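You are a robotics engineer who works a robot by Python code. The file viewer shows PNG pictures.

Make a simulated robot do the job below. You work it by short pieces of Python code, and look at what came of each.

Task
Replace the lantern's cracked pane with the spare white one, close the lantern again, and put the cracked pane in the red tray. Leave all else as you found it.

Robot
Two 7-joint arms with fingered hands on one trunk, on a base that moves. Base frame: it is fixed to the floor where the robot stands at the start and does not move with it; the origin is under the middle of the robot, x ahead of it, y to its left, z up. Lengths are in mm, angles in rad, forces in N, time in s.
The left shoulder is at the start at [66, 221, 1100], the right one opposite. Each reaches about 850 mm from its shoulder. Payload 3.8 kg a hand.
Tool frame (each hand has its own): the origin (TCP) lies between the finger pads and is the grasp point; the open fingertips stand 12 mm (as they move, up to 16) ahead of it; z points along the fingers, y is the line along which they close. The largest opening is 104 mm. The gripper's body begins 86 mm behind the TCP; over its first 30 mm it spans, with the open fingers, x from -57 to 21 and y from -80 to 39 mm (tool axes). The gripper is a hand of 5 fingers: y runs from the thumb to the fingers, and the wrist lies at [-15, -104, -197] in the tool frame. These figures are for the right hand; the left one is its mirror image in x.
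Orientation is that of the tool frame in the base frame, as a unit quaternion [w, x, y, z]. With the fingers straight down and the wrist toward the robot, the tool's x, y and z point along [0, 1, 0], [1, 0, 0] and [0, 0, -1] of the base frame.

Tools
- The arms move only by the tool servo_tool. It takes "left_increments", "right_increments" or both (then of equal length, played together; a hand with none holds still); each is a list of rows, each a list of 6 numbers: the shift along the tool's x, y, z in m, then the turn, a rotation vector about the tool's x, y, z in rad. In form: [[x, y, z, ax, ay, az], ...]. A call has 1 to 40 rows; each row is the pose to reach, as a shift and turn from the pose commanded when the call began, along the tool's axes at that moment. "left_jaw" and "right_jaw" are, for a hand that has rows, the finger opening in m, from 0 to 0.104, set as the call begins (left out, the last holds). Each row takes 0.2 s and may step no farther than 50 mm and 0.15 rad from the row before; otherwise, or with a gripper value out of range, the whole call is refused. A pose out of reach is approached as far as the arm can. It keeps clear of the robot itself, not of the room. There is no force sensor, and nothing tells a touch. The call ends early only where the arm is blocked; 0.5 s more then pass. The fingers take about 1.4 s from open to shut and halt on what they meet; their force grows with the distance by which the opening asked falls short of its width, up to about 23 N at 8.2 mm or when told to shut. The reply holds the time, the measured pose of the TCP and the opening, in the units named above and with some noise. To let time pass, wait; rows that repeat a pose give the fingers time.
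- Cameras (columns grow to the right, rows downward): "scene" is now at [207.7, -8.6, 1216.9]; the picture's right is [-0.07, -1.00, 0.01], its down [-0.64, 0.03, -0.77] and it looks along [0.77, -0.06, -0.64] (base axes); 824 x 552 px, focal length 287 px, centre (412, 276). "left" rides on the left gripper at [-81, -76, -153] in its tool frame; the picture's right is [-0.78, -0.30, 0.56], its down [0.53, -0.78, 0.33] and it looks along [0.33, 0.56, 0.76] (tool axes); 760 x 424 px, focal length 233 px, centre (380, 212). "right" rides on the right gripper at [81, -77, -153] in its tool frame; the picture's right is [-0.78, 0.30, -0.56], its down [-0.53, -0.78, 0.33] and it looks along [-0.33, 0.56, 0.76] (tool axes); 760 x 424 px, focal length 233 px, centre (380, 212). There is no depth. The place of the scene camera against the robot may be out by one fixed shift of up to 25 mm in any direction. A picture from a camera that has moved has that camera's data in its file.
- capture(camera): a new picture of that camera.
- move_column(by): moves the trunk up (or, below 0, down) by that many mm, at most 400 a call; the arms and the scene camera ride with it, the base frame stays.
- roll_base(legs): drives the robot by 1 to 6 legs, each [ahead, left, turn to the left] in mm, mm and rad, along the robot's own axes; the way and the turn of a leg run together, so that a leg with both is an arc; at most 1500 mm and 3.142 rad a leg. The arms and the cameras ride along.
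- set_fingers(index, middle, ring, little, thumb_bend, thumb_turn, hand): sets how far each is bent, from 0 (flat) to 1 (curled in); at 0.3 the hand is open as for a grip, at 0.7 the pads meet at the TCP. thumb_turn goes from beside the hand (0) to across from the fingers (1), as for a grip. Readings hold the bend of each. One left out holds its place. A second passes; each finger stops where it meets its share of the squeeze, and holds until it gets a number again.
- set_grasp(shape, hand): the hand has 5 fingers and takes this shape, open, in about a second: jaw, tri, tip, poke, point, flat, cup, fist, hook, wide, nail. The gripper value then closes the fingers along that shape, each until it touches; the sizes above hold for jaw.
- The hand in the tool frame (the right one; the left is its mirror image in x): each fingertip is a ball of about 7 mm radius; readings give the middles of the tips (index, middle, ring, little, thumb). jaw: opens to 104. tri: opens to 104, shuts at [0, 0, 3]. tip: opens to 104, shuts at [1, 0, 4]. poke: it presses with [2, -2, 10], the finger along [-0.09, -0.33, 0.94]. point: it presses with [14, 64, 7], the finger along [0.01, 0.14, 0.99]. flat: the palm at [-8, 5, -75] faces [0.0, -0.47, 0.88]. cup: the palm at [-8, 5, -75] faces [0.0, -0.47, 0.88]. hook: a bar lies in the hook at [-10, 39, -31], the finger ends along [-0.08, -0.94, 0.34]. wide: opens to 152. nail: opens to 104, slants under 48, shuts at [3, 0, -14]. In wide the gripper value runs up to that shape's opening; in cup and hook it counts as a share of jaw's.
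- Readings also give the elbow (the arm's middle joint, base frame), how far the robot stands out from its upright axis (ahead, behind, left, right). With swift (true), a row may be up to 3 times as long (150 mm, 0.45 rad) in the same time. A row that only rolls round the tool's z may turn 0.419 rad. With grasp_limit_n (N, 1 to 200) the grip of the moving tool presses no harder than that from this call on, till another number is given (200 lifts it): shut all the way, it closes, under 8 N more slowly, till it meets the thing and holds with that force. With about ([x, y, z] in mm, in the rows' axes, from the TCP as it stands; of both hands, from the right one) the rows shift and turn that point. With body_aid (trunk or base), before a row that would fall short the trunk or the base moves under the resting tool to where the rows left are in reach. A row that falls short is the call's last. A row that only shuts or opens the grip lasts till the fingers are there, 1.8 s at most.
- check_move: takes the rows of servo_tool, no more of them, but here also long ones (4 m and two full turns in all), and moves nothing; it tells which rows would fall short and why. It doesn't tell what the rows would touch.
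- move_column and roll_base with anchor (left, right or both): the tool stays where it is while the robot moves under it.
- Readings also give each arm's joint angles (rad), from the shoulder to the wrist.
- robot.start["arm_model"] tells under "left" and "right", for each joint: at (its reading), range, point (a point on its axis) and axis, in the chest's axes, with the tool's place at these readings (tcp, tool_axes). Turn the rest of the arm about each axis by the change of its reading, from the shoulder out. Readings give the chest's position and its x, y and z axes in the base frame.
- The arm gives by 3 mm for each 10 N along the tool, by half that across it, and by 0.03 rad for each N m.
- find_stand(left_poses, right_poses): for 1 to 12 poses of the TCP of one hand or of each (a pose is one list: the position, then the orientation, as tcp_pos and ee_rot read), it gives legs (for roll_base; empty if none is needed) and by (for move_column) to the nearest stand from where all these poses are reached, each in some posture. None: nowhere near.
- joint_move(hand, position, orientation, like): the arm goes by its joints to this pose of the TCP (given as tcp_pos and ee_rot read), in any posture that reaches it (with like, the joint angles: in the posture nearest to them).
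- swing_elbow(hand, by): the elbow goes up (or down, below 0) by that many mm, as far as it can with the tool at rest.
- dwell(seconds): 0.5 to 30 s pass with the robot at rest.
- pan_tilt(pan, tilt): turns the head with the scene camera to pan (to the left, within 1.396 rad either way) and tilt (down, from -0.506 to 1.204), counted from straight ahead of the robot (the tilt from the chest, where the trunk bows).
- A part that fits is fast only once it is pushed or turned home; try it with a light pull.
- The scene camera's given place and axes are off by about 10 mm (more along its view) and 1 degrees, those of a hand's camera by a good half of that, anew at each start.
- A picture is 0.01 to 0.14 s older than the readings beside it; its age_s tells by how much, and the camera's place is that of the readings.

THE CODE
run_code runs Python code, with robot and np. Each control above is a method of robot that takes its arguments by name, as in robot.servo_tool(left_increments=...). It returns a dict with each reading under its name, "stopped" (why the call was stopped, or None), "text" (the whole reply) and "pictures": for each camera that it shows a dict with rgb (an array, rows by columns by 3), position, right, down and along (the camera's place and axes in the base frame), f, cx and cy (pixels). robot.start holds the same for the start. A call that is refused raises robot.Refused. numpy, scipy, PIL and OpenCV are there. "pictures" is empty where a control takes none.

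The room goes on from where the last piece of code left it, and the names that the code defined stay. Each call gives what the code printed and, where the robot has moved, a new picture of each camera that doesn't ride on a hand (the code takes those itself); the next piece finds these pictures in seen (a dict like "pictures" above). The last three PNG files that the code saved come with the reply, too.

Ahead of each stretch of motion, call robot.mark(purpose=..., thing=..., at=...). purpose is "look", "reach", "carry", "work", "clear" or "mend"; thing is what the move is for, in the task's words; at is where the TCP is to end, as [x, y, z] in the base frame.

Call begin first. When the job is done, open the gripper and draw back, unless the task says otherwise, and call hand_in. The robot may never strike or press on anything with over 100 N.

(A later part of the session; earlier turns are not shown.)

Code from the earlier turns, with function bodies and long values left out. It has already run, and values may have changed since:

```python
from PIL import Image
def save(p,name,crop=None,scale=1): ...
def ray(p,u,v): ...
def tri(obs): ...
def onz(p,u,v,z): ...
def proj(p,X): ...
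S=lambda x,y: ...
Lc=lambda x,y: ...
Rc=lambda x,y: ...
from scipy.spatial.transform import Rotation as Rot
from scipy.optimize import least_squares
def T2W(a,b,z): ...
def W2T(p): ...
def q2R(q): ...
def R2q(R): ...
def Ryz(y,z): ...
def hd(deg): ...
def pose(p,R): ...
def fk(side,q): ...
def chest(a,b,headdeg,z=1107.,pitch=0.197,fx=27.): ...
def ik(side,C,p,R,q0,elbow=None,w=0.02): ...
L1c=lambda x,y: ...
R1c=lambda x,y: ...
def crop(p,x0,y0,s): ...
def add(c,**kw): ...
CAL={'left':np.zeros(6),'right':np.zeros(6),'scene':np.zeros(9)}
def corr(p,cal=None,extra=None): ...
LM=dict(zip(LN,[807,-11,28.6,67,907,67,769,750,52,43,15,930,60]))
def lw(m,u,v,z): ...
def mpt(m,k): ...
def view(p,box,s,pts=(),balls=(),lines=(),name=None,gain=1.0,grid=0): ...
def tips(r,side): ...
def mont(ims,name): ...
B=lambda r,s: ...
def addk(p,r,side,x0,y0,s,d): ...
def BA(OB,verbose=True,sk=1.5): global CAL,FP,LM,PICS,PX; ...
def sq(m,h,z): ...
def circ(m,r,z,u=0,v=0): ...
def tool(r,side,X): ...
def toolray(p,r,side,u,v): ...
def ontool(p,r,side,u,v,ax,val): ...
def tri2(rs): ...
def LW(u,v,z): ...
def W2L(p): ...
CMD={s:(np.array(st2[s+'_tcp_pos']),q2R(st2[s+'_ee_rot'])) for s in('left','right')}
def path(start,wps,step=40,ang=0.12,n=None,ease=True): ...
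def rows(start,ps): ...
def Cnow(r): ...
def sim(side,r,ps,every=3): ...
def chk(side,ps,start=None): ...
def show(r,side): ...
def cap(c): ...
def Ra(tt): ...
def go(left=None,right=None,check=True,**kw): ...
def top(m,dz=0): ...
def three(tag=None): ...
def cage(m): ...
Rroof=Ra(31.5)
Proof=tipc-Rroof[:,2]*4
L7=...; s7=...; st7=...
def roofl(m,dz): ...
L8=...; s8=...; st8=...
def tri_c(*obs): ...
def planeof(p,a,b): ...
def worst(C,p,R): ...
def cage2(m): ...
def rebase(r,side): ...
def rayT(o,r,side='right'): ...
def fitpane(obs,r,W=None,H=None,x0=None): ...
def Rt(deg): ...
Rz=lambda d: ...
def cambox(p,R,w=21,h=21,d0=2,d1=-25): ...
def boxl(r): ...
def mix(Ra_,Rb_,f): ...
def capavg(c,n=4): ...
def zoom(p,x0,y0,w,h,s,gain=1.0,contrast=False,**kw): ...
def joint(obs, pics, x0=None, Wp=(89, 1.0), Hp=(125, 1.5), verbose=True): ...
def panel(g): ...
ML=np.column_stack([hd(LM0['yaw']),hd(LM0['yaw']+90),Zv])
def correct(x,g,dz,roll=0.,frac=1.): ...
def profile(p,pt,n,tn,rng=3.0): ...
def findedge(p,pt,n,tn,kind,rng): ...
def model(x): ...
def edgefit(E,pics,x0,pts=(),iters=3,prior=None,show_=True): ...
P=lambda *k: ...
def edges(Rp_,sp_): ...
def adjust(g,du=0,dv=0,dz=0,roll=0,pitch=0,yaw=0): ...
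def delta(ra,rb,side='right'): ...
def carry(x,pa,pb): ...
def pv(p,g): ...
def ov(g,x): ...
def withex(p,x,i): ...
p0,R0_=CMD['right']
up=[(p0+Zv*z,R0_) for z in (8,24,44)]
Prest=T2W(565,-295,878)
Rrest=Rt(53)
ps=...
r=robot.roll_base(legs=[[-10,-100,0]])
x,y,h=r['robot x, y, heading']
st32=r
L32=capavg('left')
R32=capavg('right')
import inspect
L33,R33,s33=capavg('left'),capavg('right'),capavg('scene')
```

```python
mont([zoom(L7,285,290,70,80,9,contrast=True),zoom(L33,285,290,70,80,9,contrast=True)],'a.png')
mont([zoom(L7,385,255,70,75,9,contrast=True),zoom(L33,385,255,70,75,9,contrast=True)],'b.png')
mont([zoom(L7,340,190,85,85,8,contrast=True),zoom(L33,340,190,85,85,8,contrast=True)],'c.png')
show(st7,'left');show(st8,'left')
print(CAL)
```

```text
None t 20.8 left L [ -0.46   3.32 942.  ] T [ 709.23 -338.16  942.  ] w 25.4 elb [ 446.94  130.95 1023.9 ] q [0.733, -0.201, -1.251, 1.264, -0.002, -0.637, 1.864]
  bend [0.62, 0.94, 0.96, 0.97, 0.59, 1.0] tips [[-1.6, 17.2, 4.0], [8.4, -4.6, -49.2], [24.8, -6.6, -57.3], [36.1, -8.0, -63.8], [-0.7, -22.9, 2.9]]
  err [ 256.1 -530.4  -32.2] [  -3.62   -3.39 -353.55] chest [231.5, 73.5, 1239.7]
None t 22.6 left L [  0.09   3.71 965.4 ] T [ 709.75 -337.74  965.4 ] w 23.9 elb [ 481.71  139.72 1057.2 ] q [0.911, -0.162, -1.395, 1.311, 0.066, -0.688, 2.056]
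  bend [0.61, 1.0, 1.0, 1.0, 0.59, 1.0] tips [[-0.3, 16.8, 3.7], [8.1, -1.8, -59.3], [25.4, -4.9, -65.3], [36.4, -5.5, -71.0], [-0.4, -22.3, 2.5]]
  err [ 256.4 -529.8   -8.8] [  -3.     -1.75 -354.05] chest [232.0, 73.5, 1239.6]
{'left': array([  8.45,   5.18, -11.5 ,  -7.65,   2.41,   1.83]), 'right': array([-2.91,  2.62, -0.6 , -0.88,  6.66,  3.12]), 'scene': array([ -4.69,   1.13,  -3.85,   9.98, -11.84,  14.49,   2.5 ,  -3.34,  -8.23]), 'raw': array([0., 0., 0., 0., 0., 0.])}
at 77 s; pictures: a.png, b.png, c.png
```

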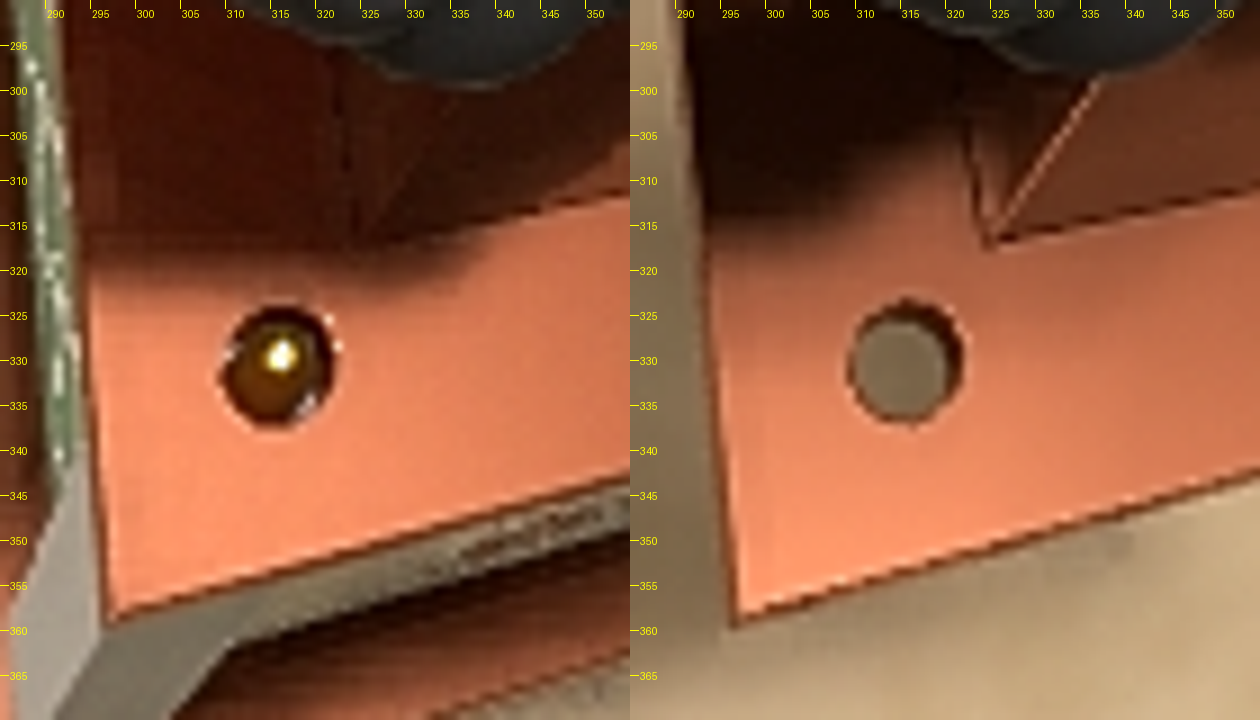

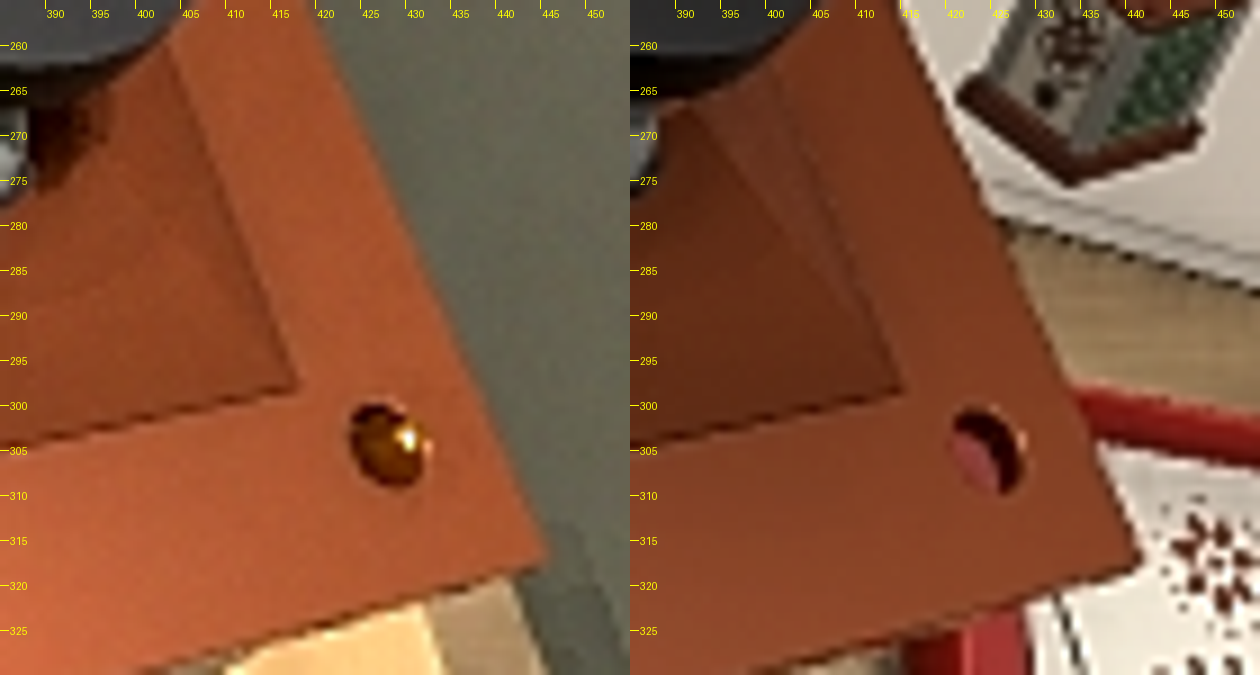

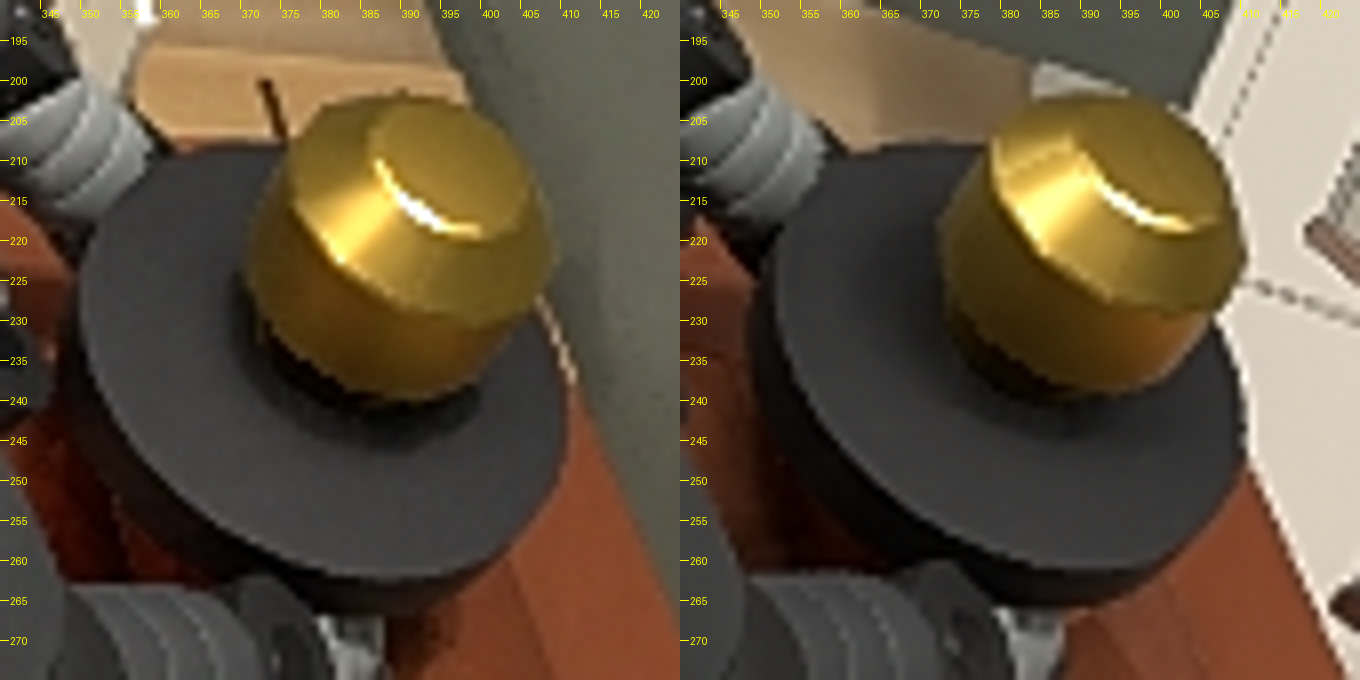

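```python
c7=corr(L7)
F=[((297.0,359.2),(296.3,359.6),915.5),((315.9,330.6),(315.6,330.2),915.5),((325.0,317.3),(324.6,317.2),915.5),
   ((445.8,317.2),(442.2,317.6),915.5),((428.0,304.5),(424.6,305.2),915.5),((418.2,298.2),(415.3,298.3),915.5),
   ((395.8,211.0),(398.3,210.8),984),((392.3,216.3),(394.4,215.7),979),((380.3,235.0),(381.2,235.1),960)]
X7=np.array([onz(c7,*a,z) for a,b,z in F]);print([W2L(x).round(1) for x in X7])
piv=LW(-1,3.3,942)
def mv(x,X): return piv+ML@x[:3]+Rot.from_rotvec(ML@np.radians(x[3:])).apply(X-piv)
def res(x): return np.concatenate([(proj(c7,mv(x,X))-f[1])/0.35 for X,f in zip(X7,F)]+[x[:3]/1.5,x[3:]/3])
o=least_squares(res,np.zeros(6));xin=o.x;print(xin,res(xin).round(1));print(np.sqrt(np.diag(np.linalg.inv(o.jac.T@o.jac))))
print('plate centre shift',W2L(mv(xin,LW(-1.8,0.8,913.5)))-[-1.8,0.8,913.5])
# desired hand pose that puts the roof where it was, given the creep
def handfor(x,dz=0,f=1.0):
    Rc_=Rot.from_rotvec(ML@np.radians(x[3:]*f)).as_matrix()
    c0=LW(-1.8,0.8,913.5);c1=mv(x,c0)
    return c0+Rc_.T@(Proof-c1)+[0,0,dz],Rc_.T@Rroof
ph,Rh=handfor(xin,24);print(W2L(ph),W2L(Proof))
ps=path(CMD['left'],[(LW(0,200,978),mix(CMD['left'][1],Rh,0.75)),(LW(0,70,974),Rh),(ph,Rh)],step=34)
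print(len(ps),chk('left',ps));sim('left',st32,ps)
```

```text
[array([-63.9,  65.7, 915.5]), array([-49.8,  51.4, 915.5]), array([-42.2,  43.6, 915.5]), array([-65. , -63.4, 915.5]), array([-50.8, -50.2, 915.5]), array([-43.6, -42.5, 915.5]), array([  4.1,  -3.5, 984. ]), array([  3. ,  -2.3, 979. ]), array([ -1.1,   1.4, 960. ])]
[0.2  0.15 0.22 3.65 0.11 0.8 ] [ 0.9 -0.1 -0.6  0.6 -0.8 -0.6 -0.5 -0.   0.8 -0.6  0.2  1.1 -0.3  0.1  0.   1.   0.3 -1.4  0.1  0.1  0.1  1.2  0.   0.3]
[0.15 0.17 0.35 0.28 0.35 0.12]
plate centre shift [0.16 1.95 0.12]
[  0.31   4.72 965.58] [  0.49   4.91 941.89]
21 every row is in reach
0 0.0 [0.53, 1.49, -0.98, 2.08, 0.07, -0.08, 2.42] tcp [696. 234. 975.] elb [ 260.  482. 1203.] wr [ 531.  356. 1066.]
3 0.0 [0.66, 1.32, -1.11, 2.17, 0.18, -0.28, 2.24] tcp [694. 144. 977.] elb [ 292.  473. 1165.] wr [ 537.  277. 1065.]
6 0.0 [0.72, 1.08, -1.17, 2.18, 0.17, -0.46, 2.16] tcp [693.  54. 978.] elb [ 336.  446. 1119.] wr [ 545.  197. 1064.]
9 0.0 [0.77, 0.81, -1.23, 2.11, 0.14, -0.6, 2.12] tcp [695. -35. 978.] elb [ 384.  399. 1078.] wr [ 555.  118. 1063.]
12 0.0 [0.81, 0.54, -1.29, 1.97, 0.11, -0.68, 2.09] tcp [ 697. -125.  978.] elb [ 427.  335. 1051.] wr [ 568.   37. 1060.]
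15 0.0 [0.85, 0.26, -1.34, 1.75, 0.1, -0.68, 2.07] tcp [ 702. -215.  977.] elb [ 459.  261. 1041.] wr [ 582.  -44. 1057.]
18 0.0 [0.88, -0.02, -1.37, 1.45, 0.06, -0.63, 2.06] tcp [ 708. -304.  971.] elb [ 473.  178. 1044.] wr [ 595. -128. 1049.]
20 0.0 [0.88, -0.14, -1.37, 1.31, 0.03, -0.6, 2.08] tcp [ 710. -337.  966.] elb [ 471.  144. 1048.] wr [ 597. -160. 1044.]
at 77 s; pictures: scene
```

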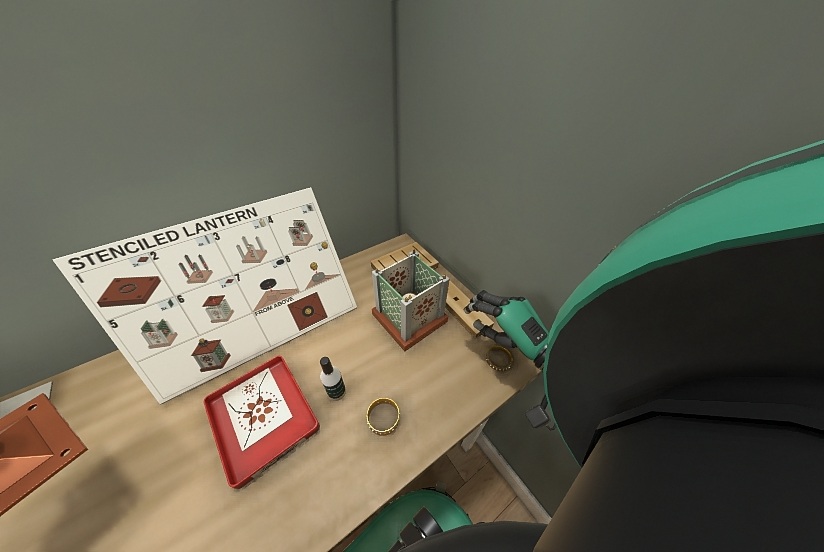

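```python
robot.mark(purpose='carry',thing='lantern roof',at=[float(x) for x in ph])
st34=go(left=ps)
L34,R34,s34=capavg('left'),capavg('right'),capavg('scene')
mont([zoom(L34,265,190,200,210,4),zoom(L8,265,190,200,210,4)],'a.png')
zoom(R34,230,60,230,200,6,name=None).save('b.png')
mont([zoom(s34,350,190,120,170,6),zoom(s8,350,190,120,170,6)],'c.png')
```

```text
None t 81.3 left L [ -0.92   4.58 967.7 ] T [ 708.69 -336.92  967.7 ] w 22.9 elb [ 485.01  150.08 1060.9 ] q [0.953, -0.131, -1.45, 1.312, 0.028, -0.607, 2.192]
  bend [0.62, 1.0, 1.0, 1.0, 0.6, 1.0] tips [[-0.3, 16.8, 3.7], [8.1, -1.8, -59.3], [25.4, -4.9, -65.3], [36.4, -5.5, -71.0], [-1.6, -22.5, 2.5]]
  err [-1.03 -0.7   2.12] [ 1.67 -1.73 -2.96] chest [227.6, 69.9, 1239.8]
at 81 s; pictures: scene, a.png, b.png, c.png
```

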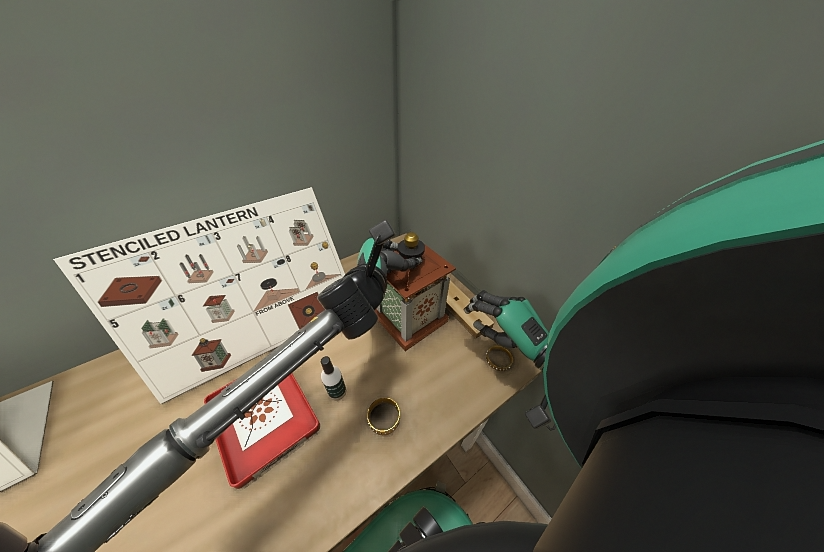

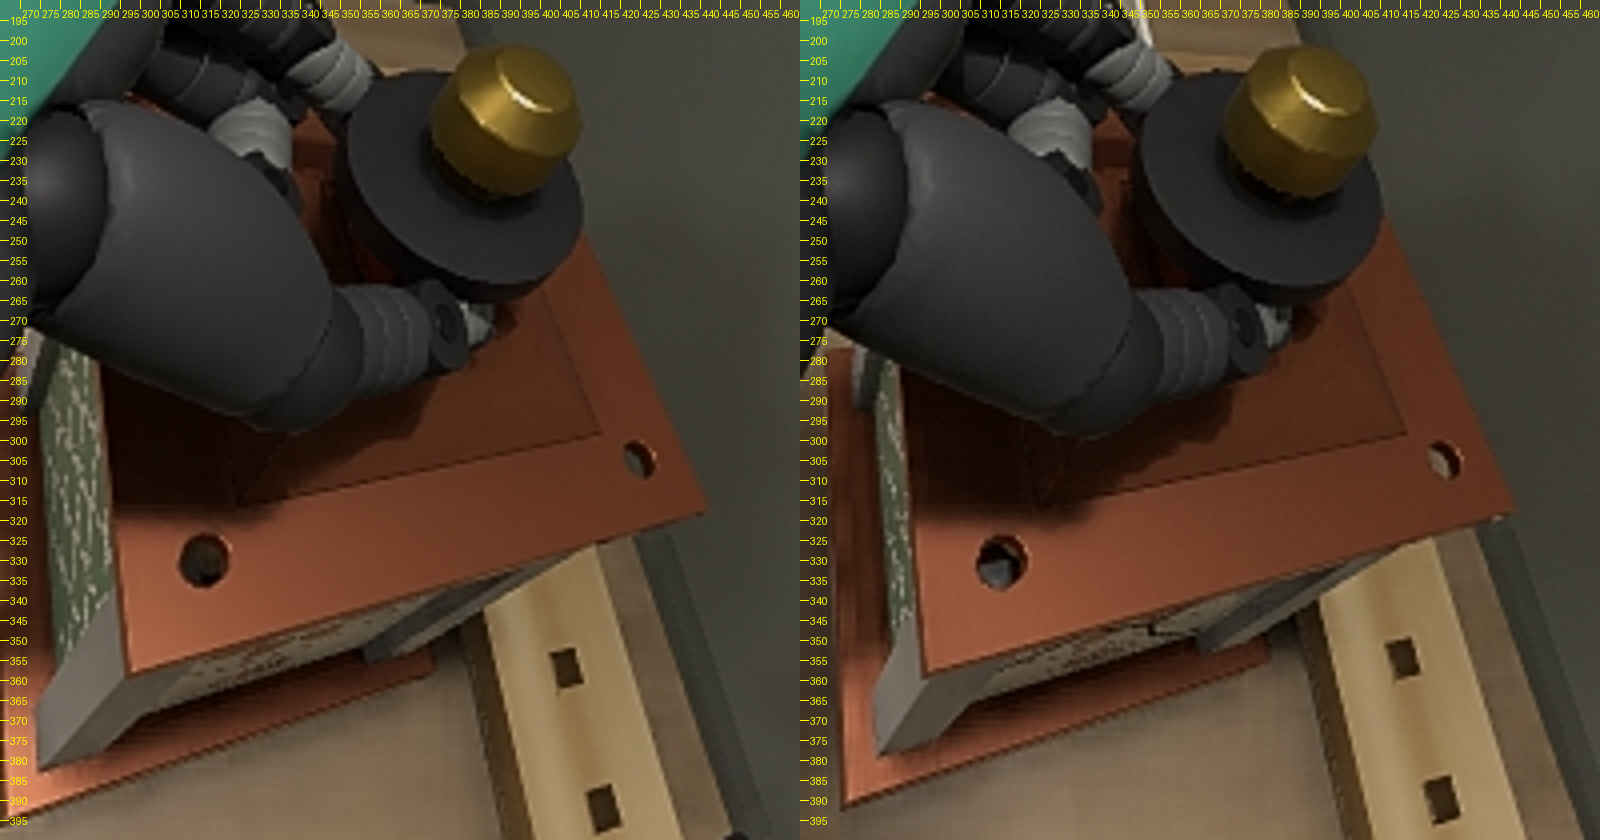

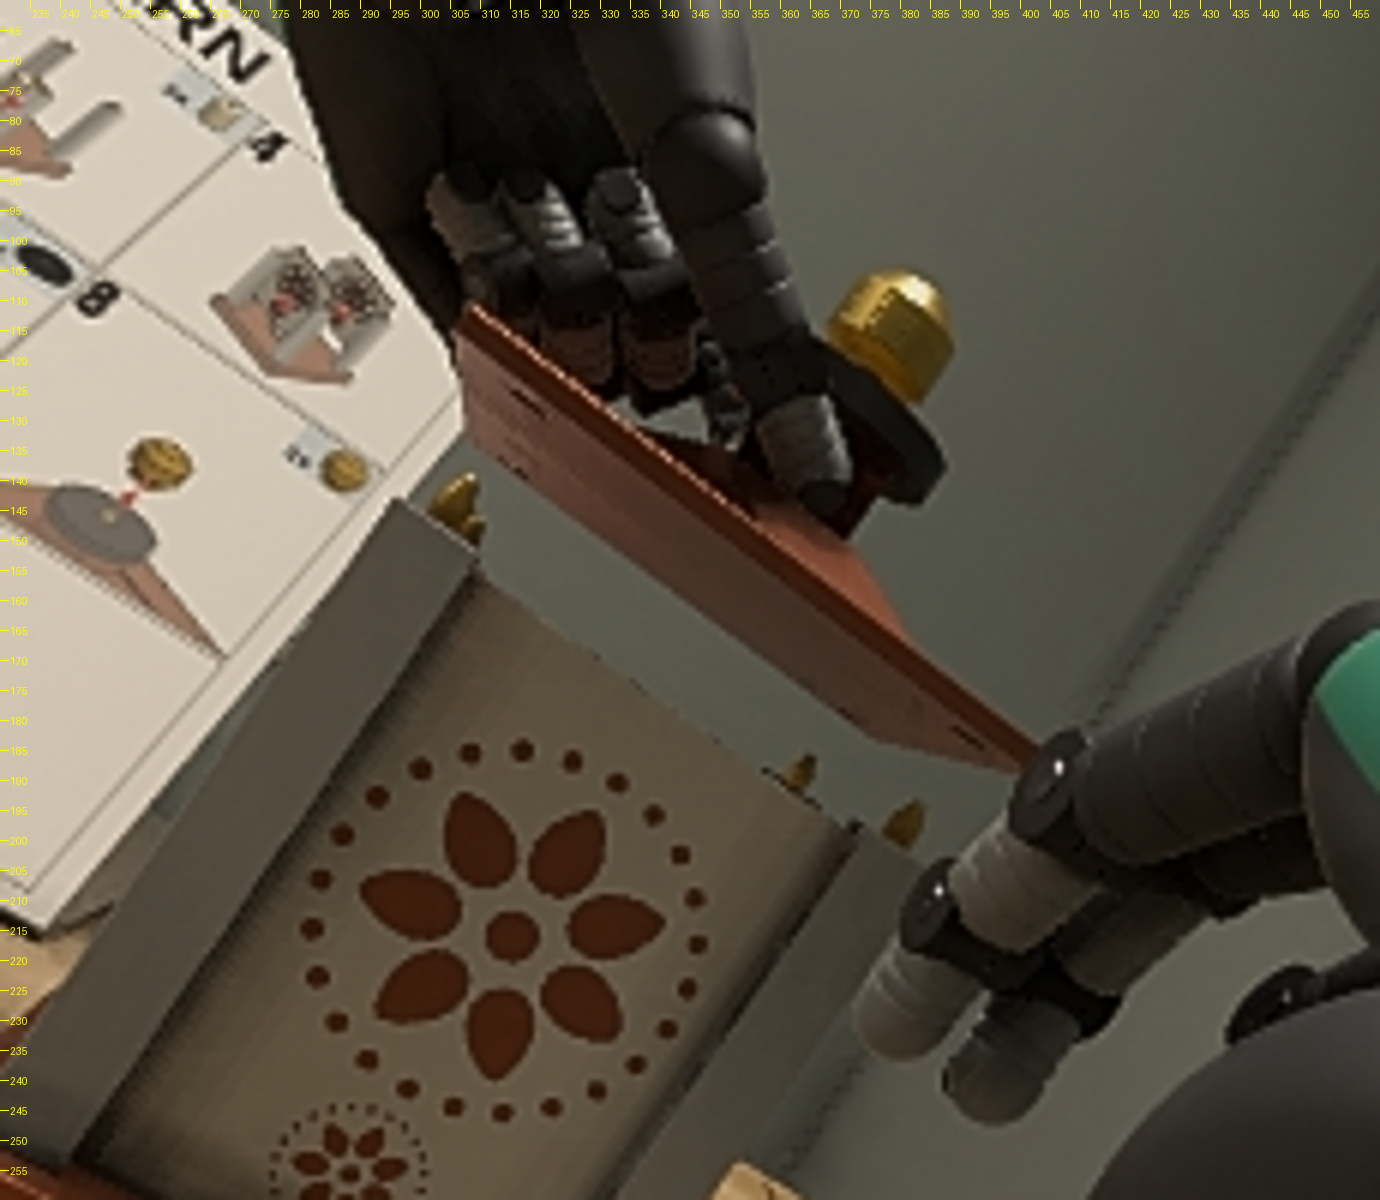

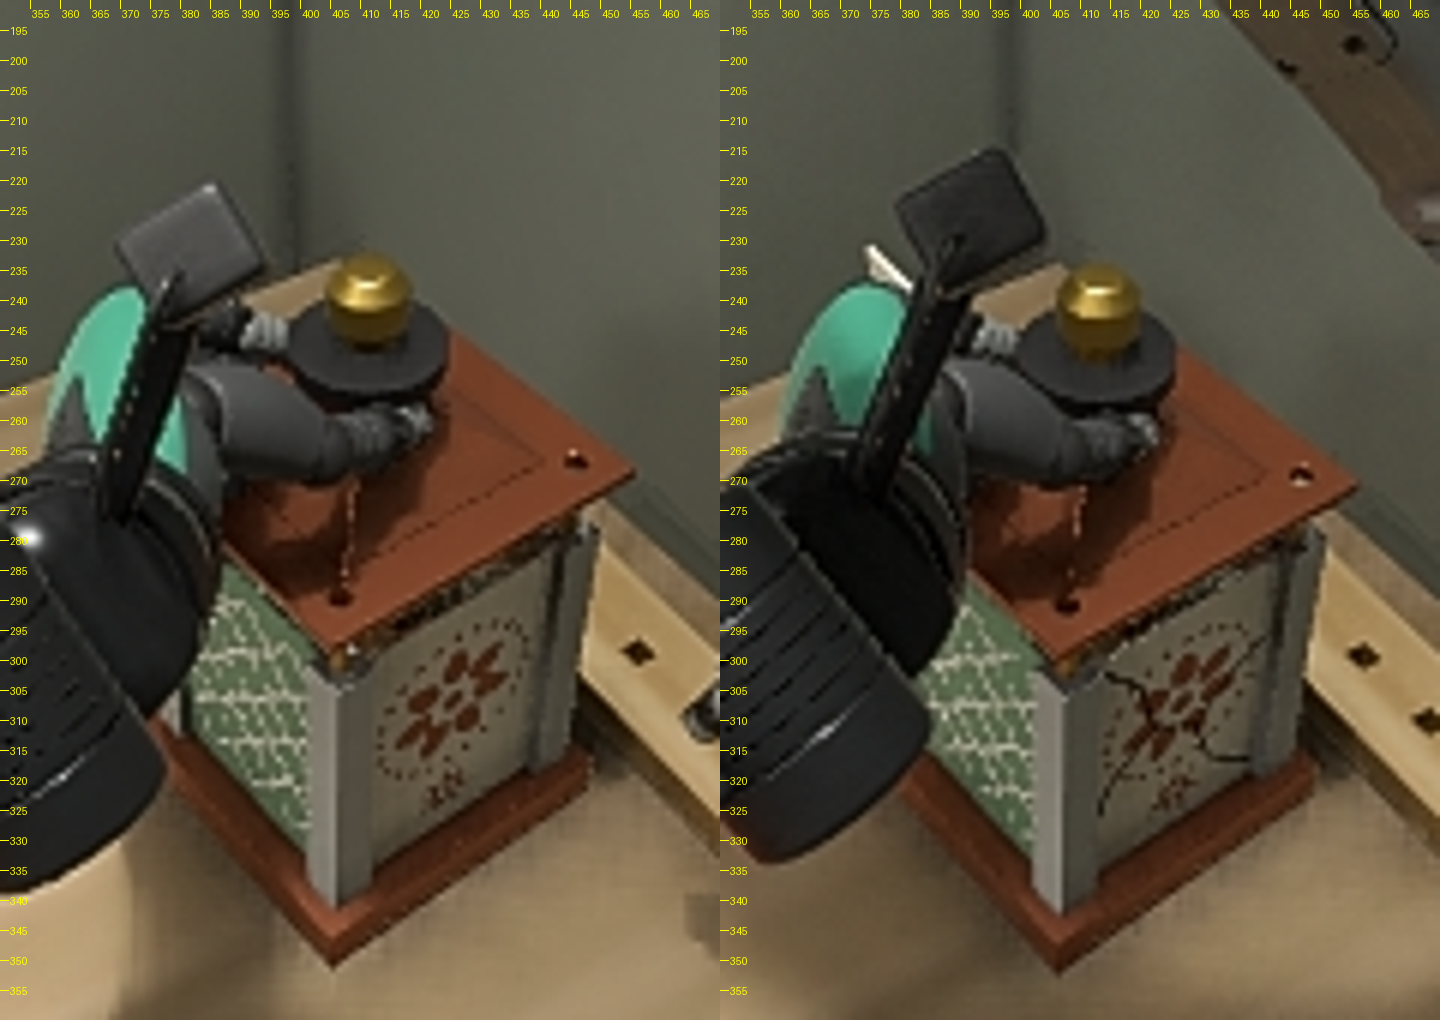

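```python
mont([zoom(R34,290,105,45,55,16,gain=1.5),zoom(R34,352,160,55,55,16,gain=1.5)],'a.png')
mont([zoom(s34,390,280,35,35,22,gain=1.3),zoom(s34,428,255,35,35,22,gain=1.3)],'b.png')
mont([zoom(L34,265,315,70,90,10,gain=1.6),zoom(L34,385,285,65,60,12,gain=1.6)],'c.png')
print(W2L(corr(R34)['position']),W2L(corr(L34)['position']),W2L(corr(s34)['position']))
```

```text
[-314.15   35.22  904.  ] [ -86.94  100.87 1118.8 ] [-328.07  271.83 1338.06]
at 81 s; pictures: a.png, b.png, c.png
```

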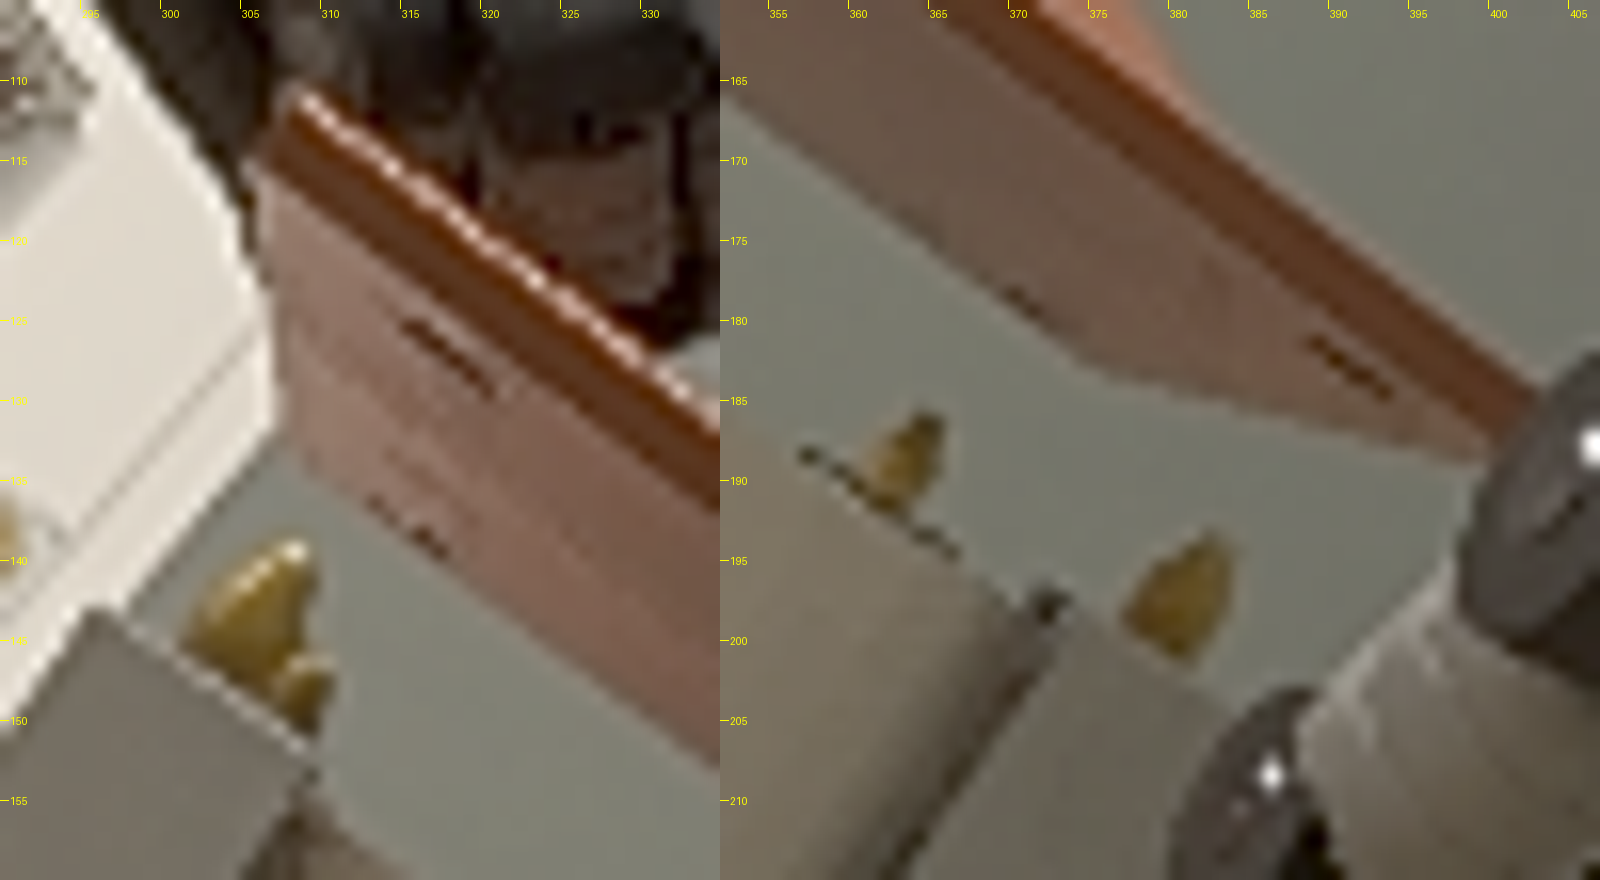

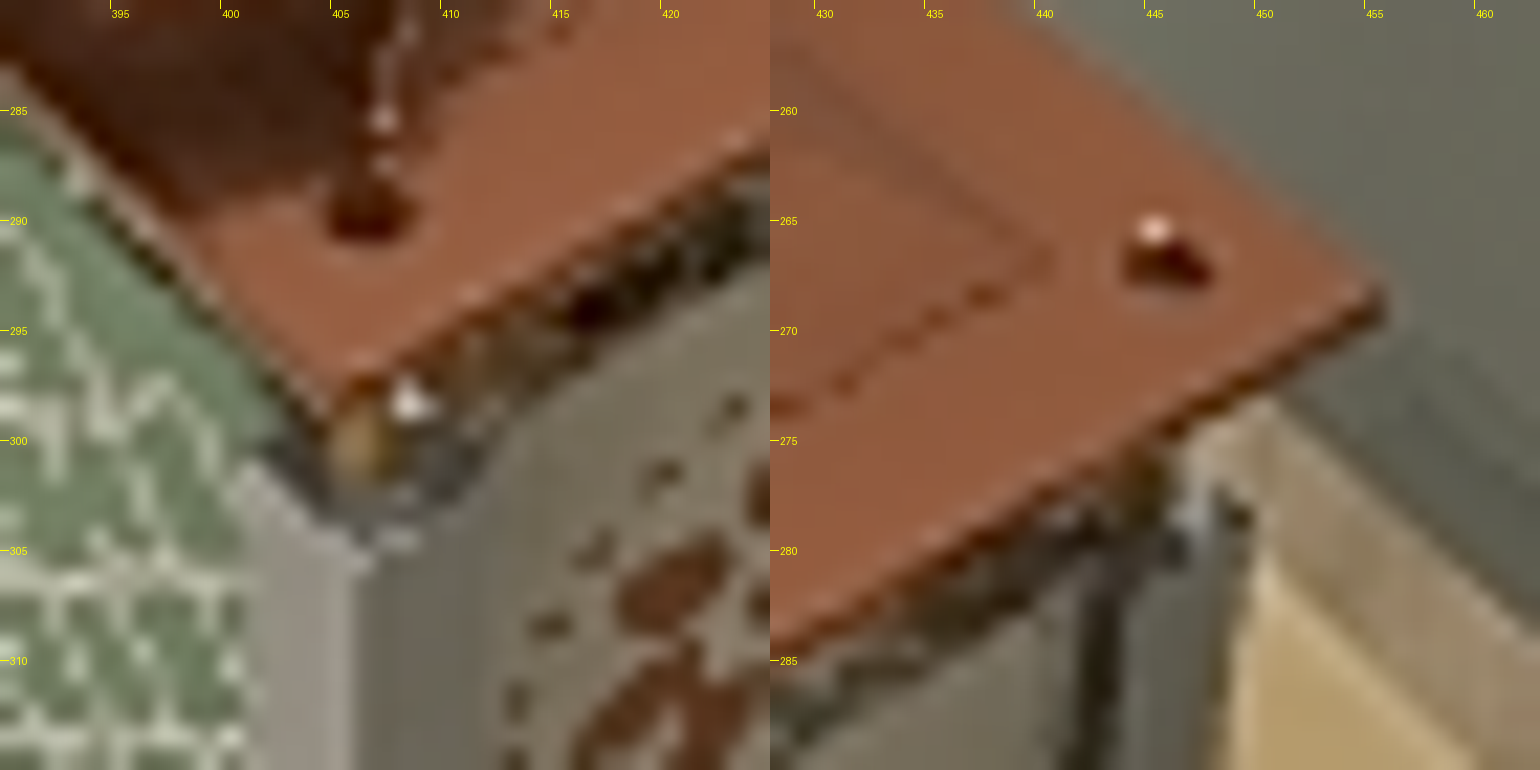

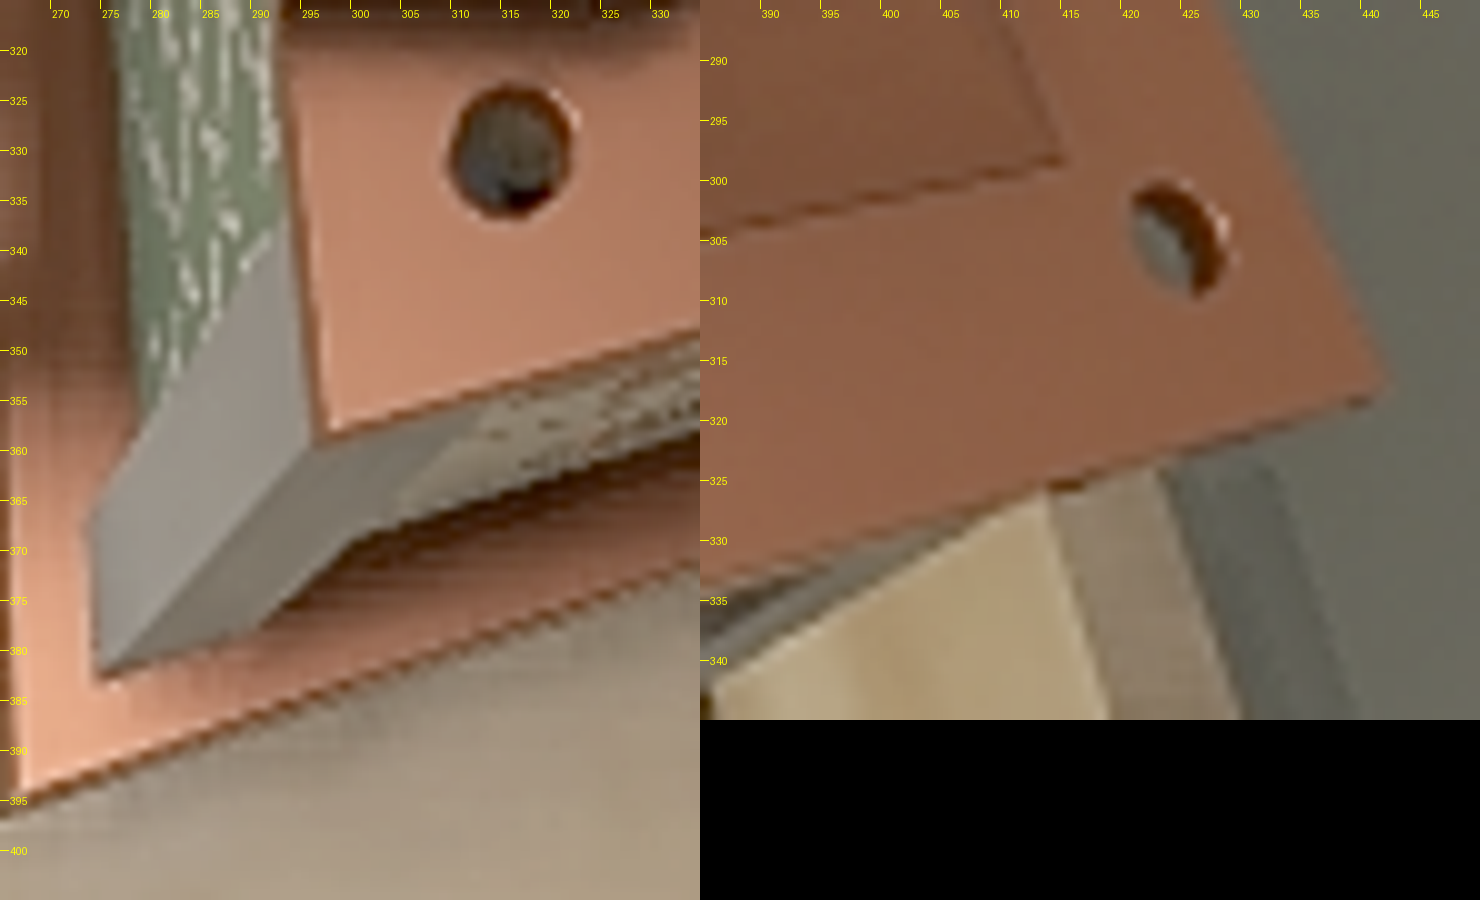

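```python
def onu(c,px,u):
    o,d=ray(c,*px);o=W2L(o);d=ML.T@d;return o+d*(u-o[0])/d[0]
cR=corr(R34);cS=corr(s34);cL=corr(L34)
H={'FL':(318.0,127.3),'RL':(315.4,137.9),'FR':(391.3,182.9),'RR':(371.2,179.0)}
Pn={'FL':(308.7,139.1),'RL':(310.0,146.6),'FR':(383.3,193.7),'RR':(365.2,186.0)}
for k in H:
    u=-1.8+(-50.2 if k[0]=='F' else 50.2)
    print(k,'hole',onu(cR,H[k],u).round(1),'pin',onu(cR,Pn[k],u).round(1),'d',(onu(cR,H[k],u)-onu(cR,Pn[k],u)).round(1))
print('scene')
for k,h_,p_ in(('FL',(406.7,289.9),(406.6,300.9)),('FR',(446.1,267.2),(444.9,277.8))):
    print(k,W2L(onz(cS,*h_,940)).round(1),W2L(onz(cS,*p_,914)).round(1))
print('left: holes, post foot, base corner')
for nm,c,hs in(('L7',c7,[(315.9,330.6),(428.0,304.5)]),('L34',cL,[(315.9,330.3),(424.7,305.1)])):
    z=915.5 if nm=='L7' else 940.5
    print(nm,[W2L(onz(c,*h_,z)).round(1) for h_ in hs])
print(W2L(onz(cL,274.7,383.0,782)).round(1),W2L(onz(cL,266.0,396.0,782)).round(1))
mont([zoom(L7,265,330,70,70,10,gain=1.6),zoom(L34,255,335,70,70,10,gain=1.6)],'a.png')
mont([zoom(L7,345,320,70,60,10,gain=1.6),zoom(L34,335,325,70,60,10,gain=1.6)],'b.png')
```

```text
FL hole [-52.   50.  937.5] pin [-52.   51.  921.9] d [ 0.  -1.  15.6]
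RL hole [ 48.4  50.6 935.8] pin [ 48.4  50.  921.1] d [ 0.   0.6 14.7]
FR hole [-52.  -50.2 937.2] pin [-52.  -49.6 921.3] d [ 0.  -0.6 15.9]
RR hole [ 48.4 -51.6 935.6] pin [ 48.4 -50.  921. ] d [ 0.  -1.6 14.6]
scene
FL [-48.5  49.6 940. ] [-52.4  52.6 914. ]
FR [-48.9 -51.3 940. ] [-52.3 -48.3 914. ]
left: holes, post foot, base corner
L7 [array([-49.8,  51.4, 915.5]), array([-50.8, -50.2, 915.5])]
L34 [array([-48.7,  50.6, 940.5]), array([-49.5, -51.2, 940.5])]
[-58.1  58.9 782. ] [-67.2  68.  782. ]
at 81 s; pictures: a.png, b.png
```

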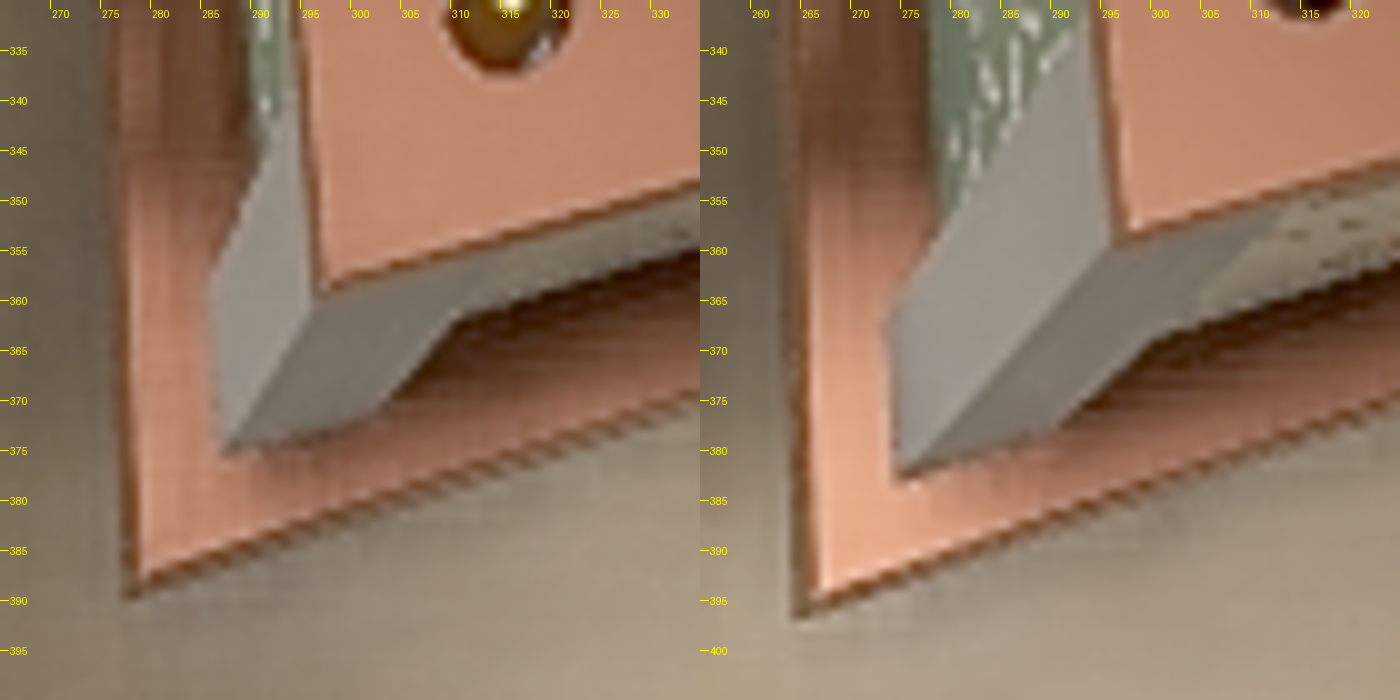

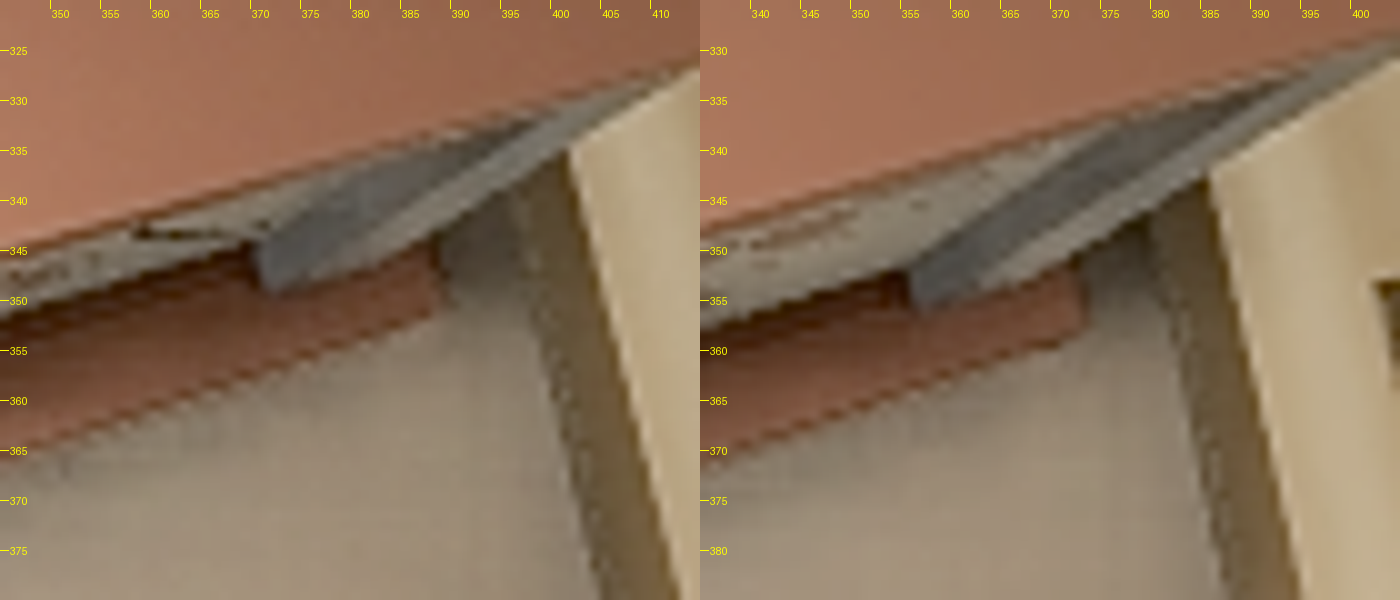

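```python
f7=[(287.0,375.8),(277.4,389.8),(371.8,349.7),(389.6,350.7)]
f34=[(274.7,383.2),(264.6,396.5),(357.0,356.5),(373.9,358.0)]
for a,b in zip(f7,f34):
    A_,B_=W2L(onz(c7,*a,782)),W2L(onz(cL,*b,782));print(A_.round(1),B_.round(1),(B_-A_).round(1))
for z in (939.5,940.5,941.5,942.5):
    print(z,[(W2L(onz(cL,*b,z))-W2L(onz(c7,*a,915.5))).round(1) for a,b in(((315.9,330.6),(315.9,330.3)),((428.0,304.5),(424.7,305.1)))])
for z in (940,941.5,943):
    print(z,[(W2L(onz(cS,*h_,z))-W2L(onz(cS,*p_,914))).round(1) for h_,p_ in(((406.7,289.9),(406.6,300.9)),((446.1,267.2),(444.9,277.8)))])
print('underside corners',[onu(cR,px,u).round(1) for px,u in(((305.6,115.6),-65.8),((308.6,110.6),-65.8))])
print('post top',onu(cR,(296.0,143.0),-59.5),onu(cR,(309.6,152.6),-59.5))
```

```text
[-58.7  59.3 782. ] [-58.3  58.9 782. ] [ 0.4 -0.4  0. ]
[-68.1  69.2 782. ] [-67.2  69.3 782. ] [1.  0.1 0. ]
[-59.6 -41.5 782. ] [-58.8 -42.1 782. ] [ 0.8 -0.6  0. ]
[-66.9 -65.1 782. ] [-66.9 -65.4 782. ] [ 0.  -0.3  0. ]
939.5 [array([ 1.2, -1.1, 24. ]), array([ 1.5, -1.9, 24. ])]
940.5 [array([ 1. , -0.8, 25. ]), array([ 1.3, -1.1, 25. ])]
941.5 [array([ 0.8, -0.5, 26. ]), array([ 1.1, -0.2, 26. ])]
942.5 [array([ 0.6, -0.2, 27. ]), array([ 0.9,  0.7, 27. ])]
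940 [array([ 3.9, -3.1, 26. ]), array([ 3.4, -3. , 26. ])]
941.5 [array([ 2.8, -2.2, 27.5]), array([ 2.4, -1.8, 27.5])]
943 [array([ 1.8, -1.4, 29. ]), array([ 1.3, -0.6, 29. ])]
underside corners [array([-65.8,  64.1, 937.5]), array([-65.8,  64.4, 943.1])]
post top [-59.5   58.13 910.85] [-59.5  42.7 910.8]
at 81 s; pictures: none, as the robot has not moved
```

```python
p0,R0_=CMD['left']
Rl=Rot.from_rotvec(ML@np.radians([0,-0.3,0])).as_matrix()@R0_
corr_=ML@np.array([-0.6,0.55,0])
ps=[(p0+corr_*f+[0,0,-d],mix(R0_,Rl,f)) for f,d in((0.6,5),(1,11),(1,15),(1,18),(1,20))]
robot.mark(purpose='carry',thing='lantern roof',at=[float(x) for x in ps[-1][0]])
st35=go(left=ps)
L35,R35,s35=capavg('left'),capavg('right'),capavg('scene')
mont([zoom(L35,265,280,190,120,8,gain=1.4)],'a.png')
zoom(R35,280,100,135,120,10,gain=1.4).save('b.png')
mont([zoom(s35,350,210,120,150,6),zoom(s7,350,210,120,150,6)],'c.png')
```

```text
None t 82.7 left L [ -1.55   6.61 947.3 ] T [ 707.95 -334.94  947.3 ] w 22.9 elb [ 481.63  147.01 1057.8 ] q [0.942, -0.133, -1.487, 1.272, -0.04, -0.565, 2.271]
  bend [0.62, 1.0, 1.0, 1.0, 0.6, 1.0] tips [[-0.3, 16.8, 3.7], [8.1, -1.8, -59.3], [25.4, -4.9, -65.3], [36.4, -5.5, -71.0], [-1.6, -22.5, 2.5]]
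  err [-1.74  0.6   1.72] [-4.31 -2.2   1.54] chest [227.7, 69.9, 1239.5]
at 83 s; pictures: scene, a.png, b.png, c.png
```

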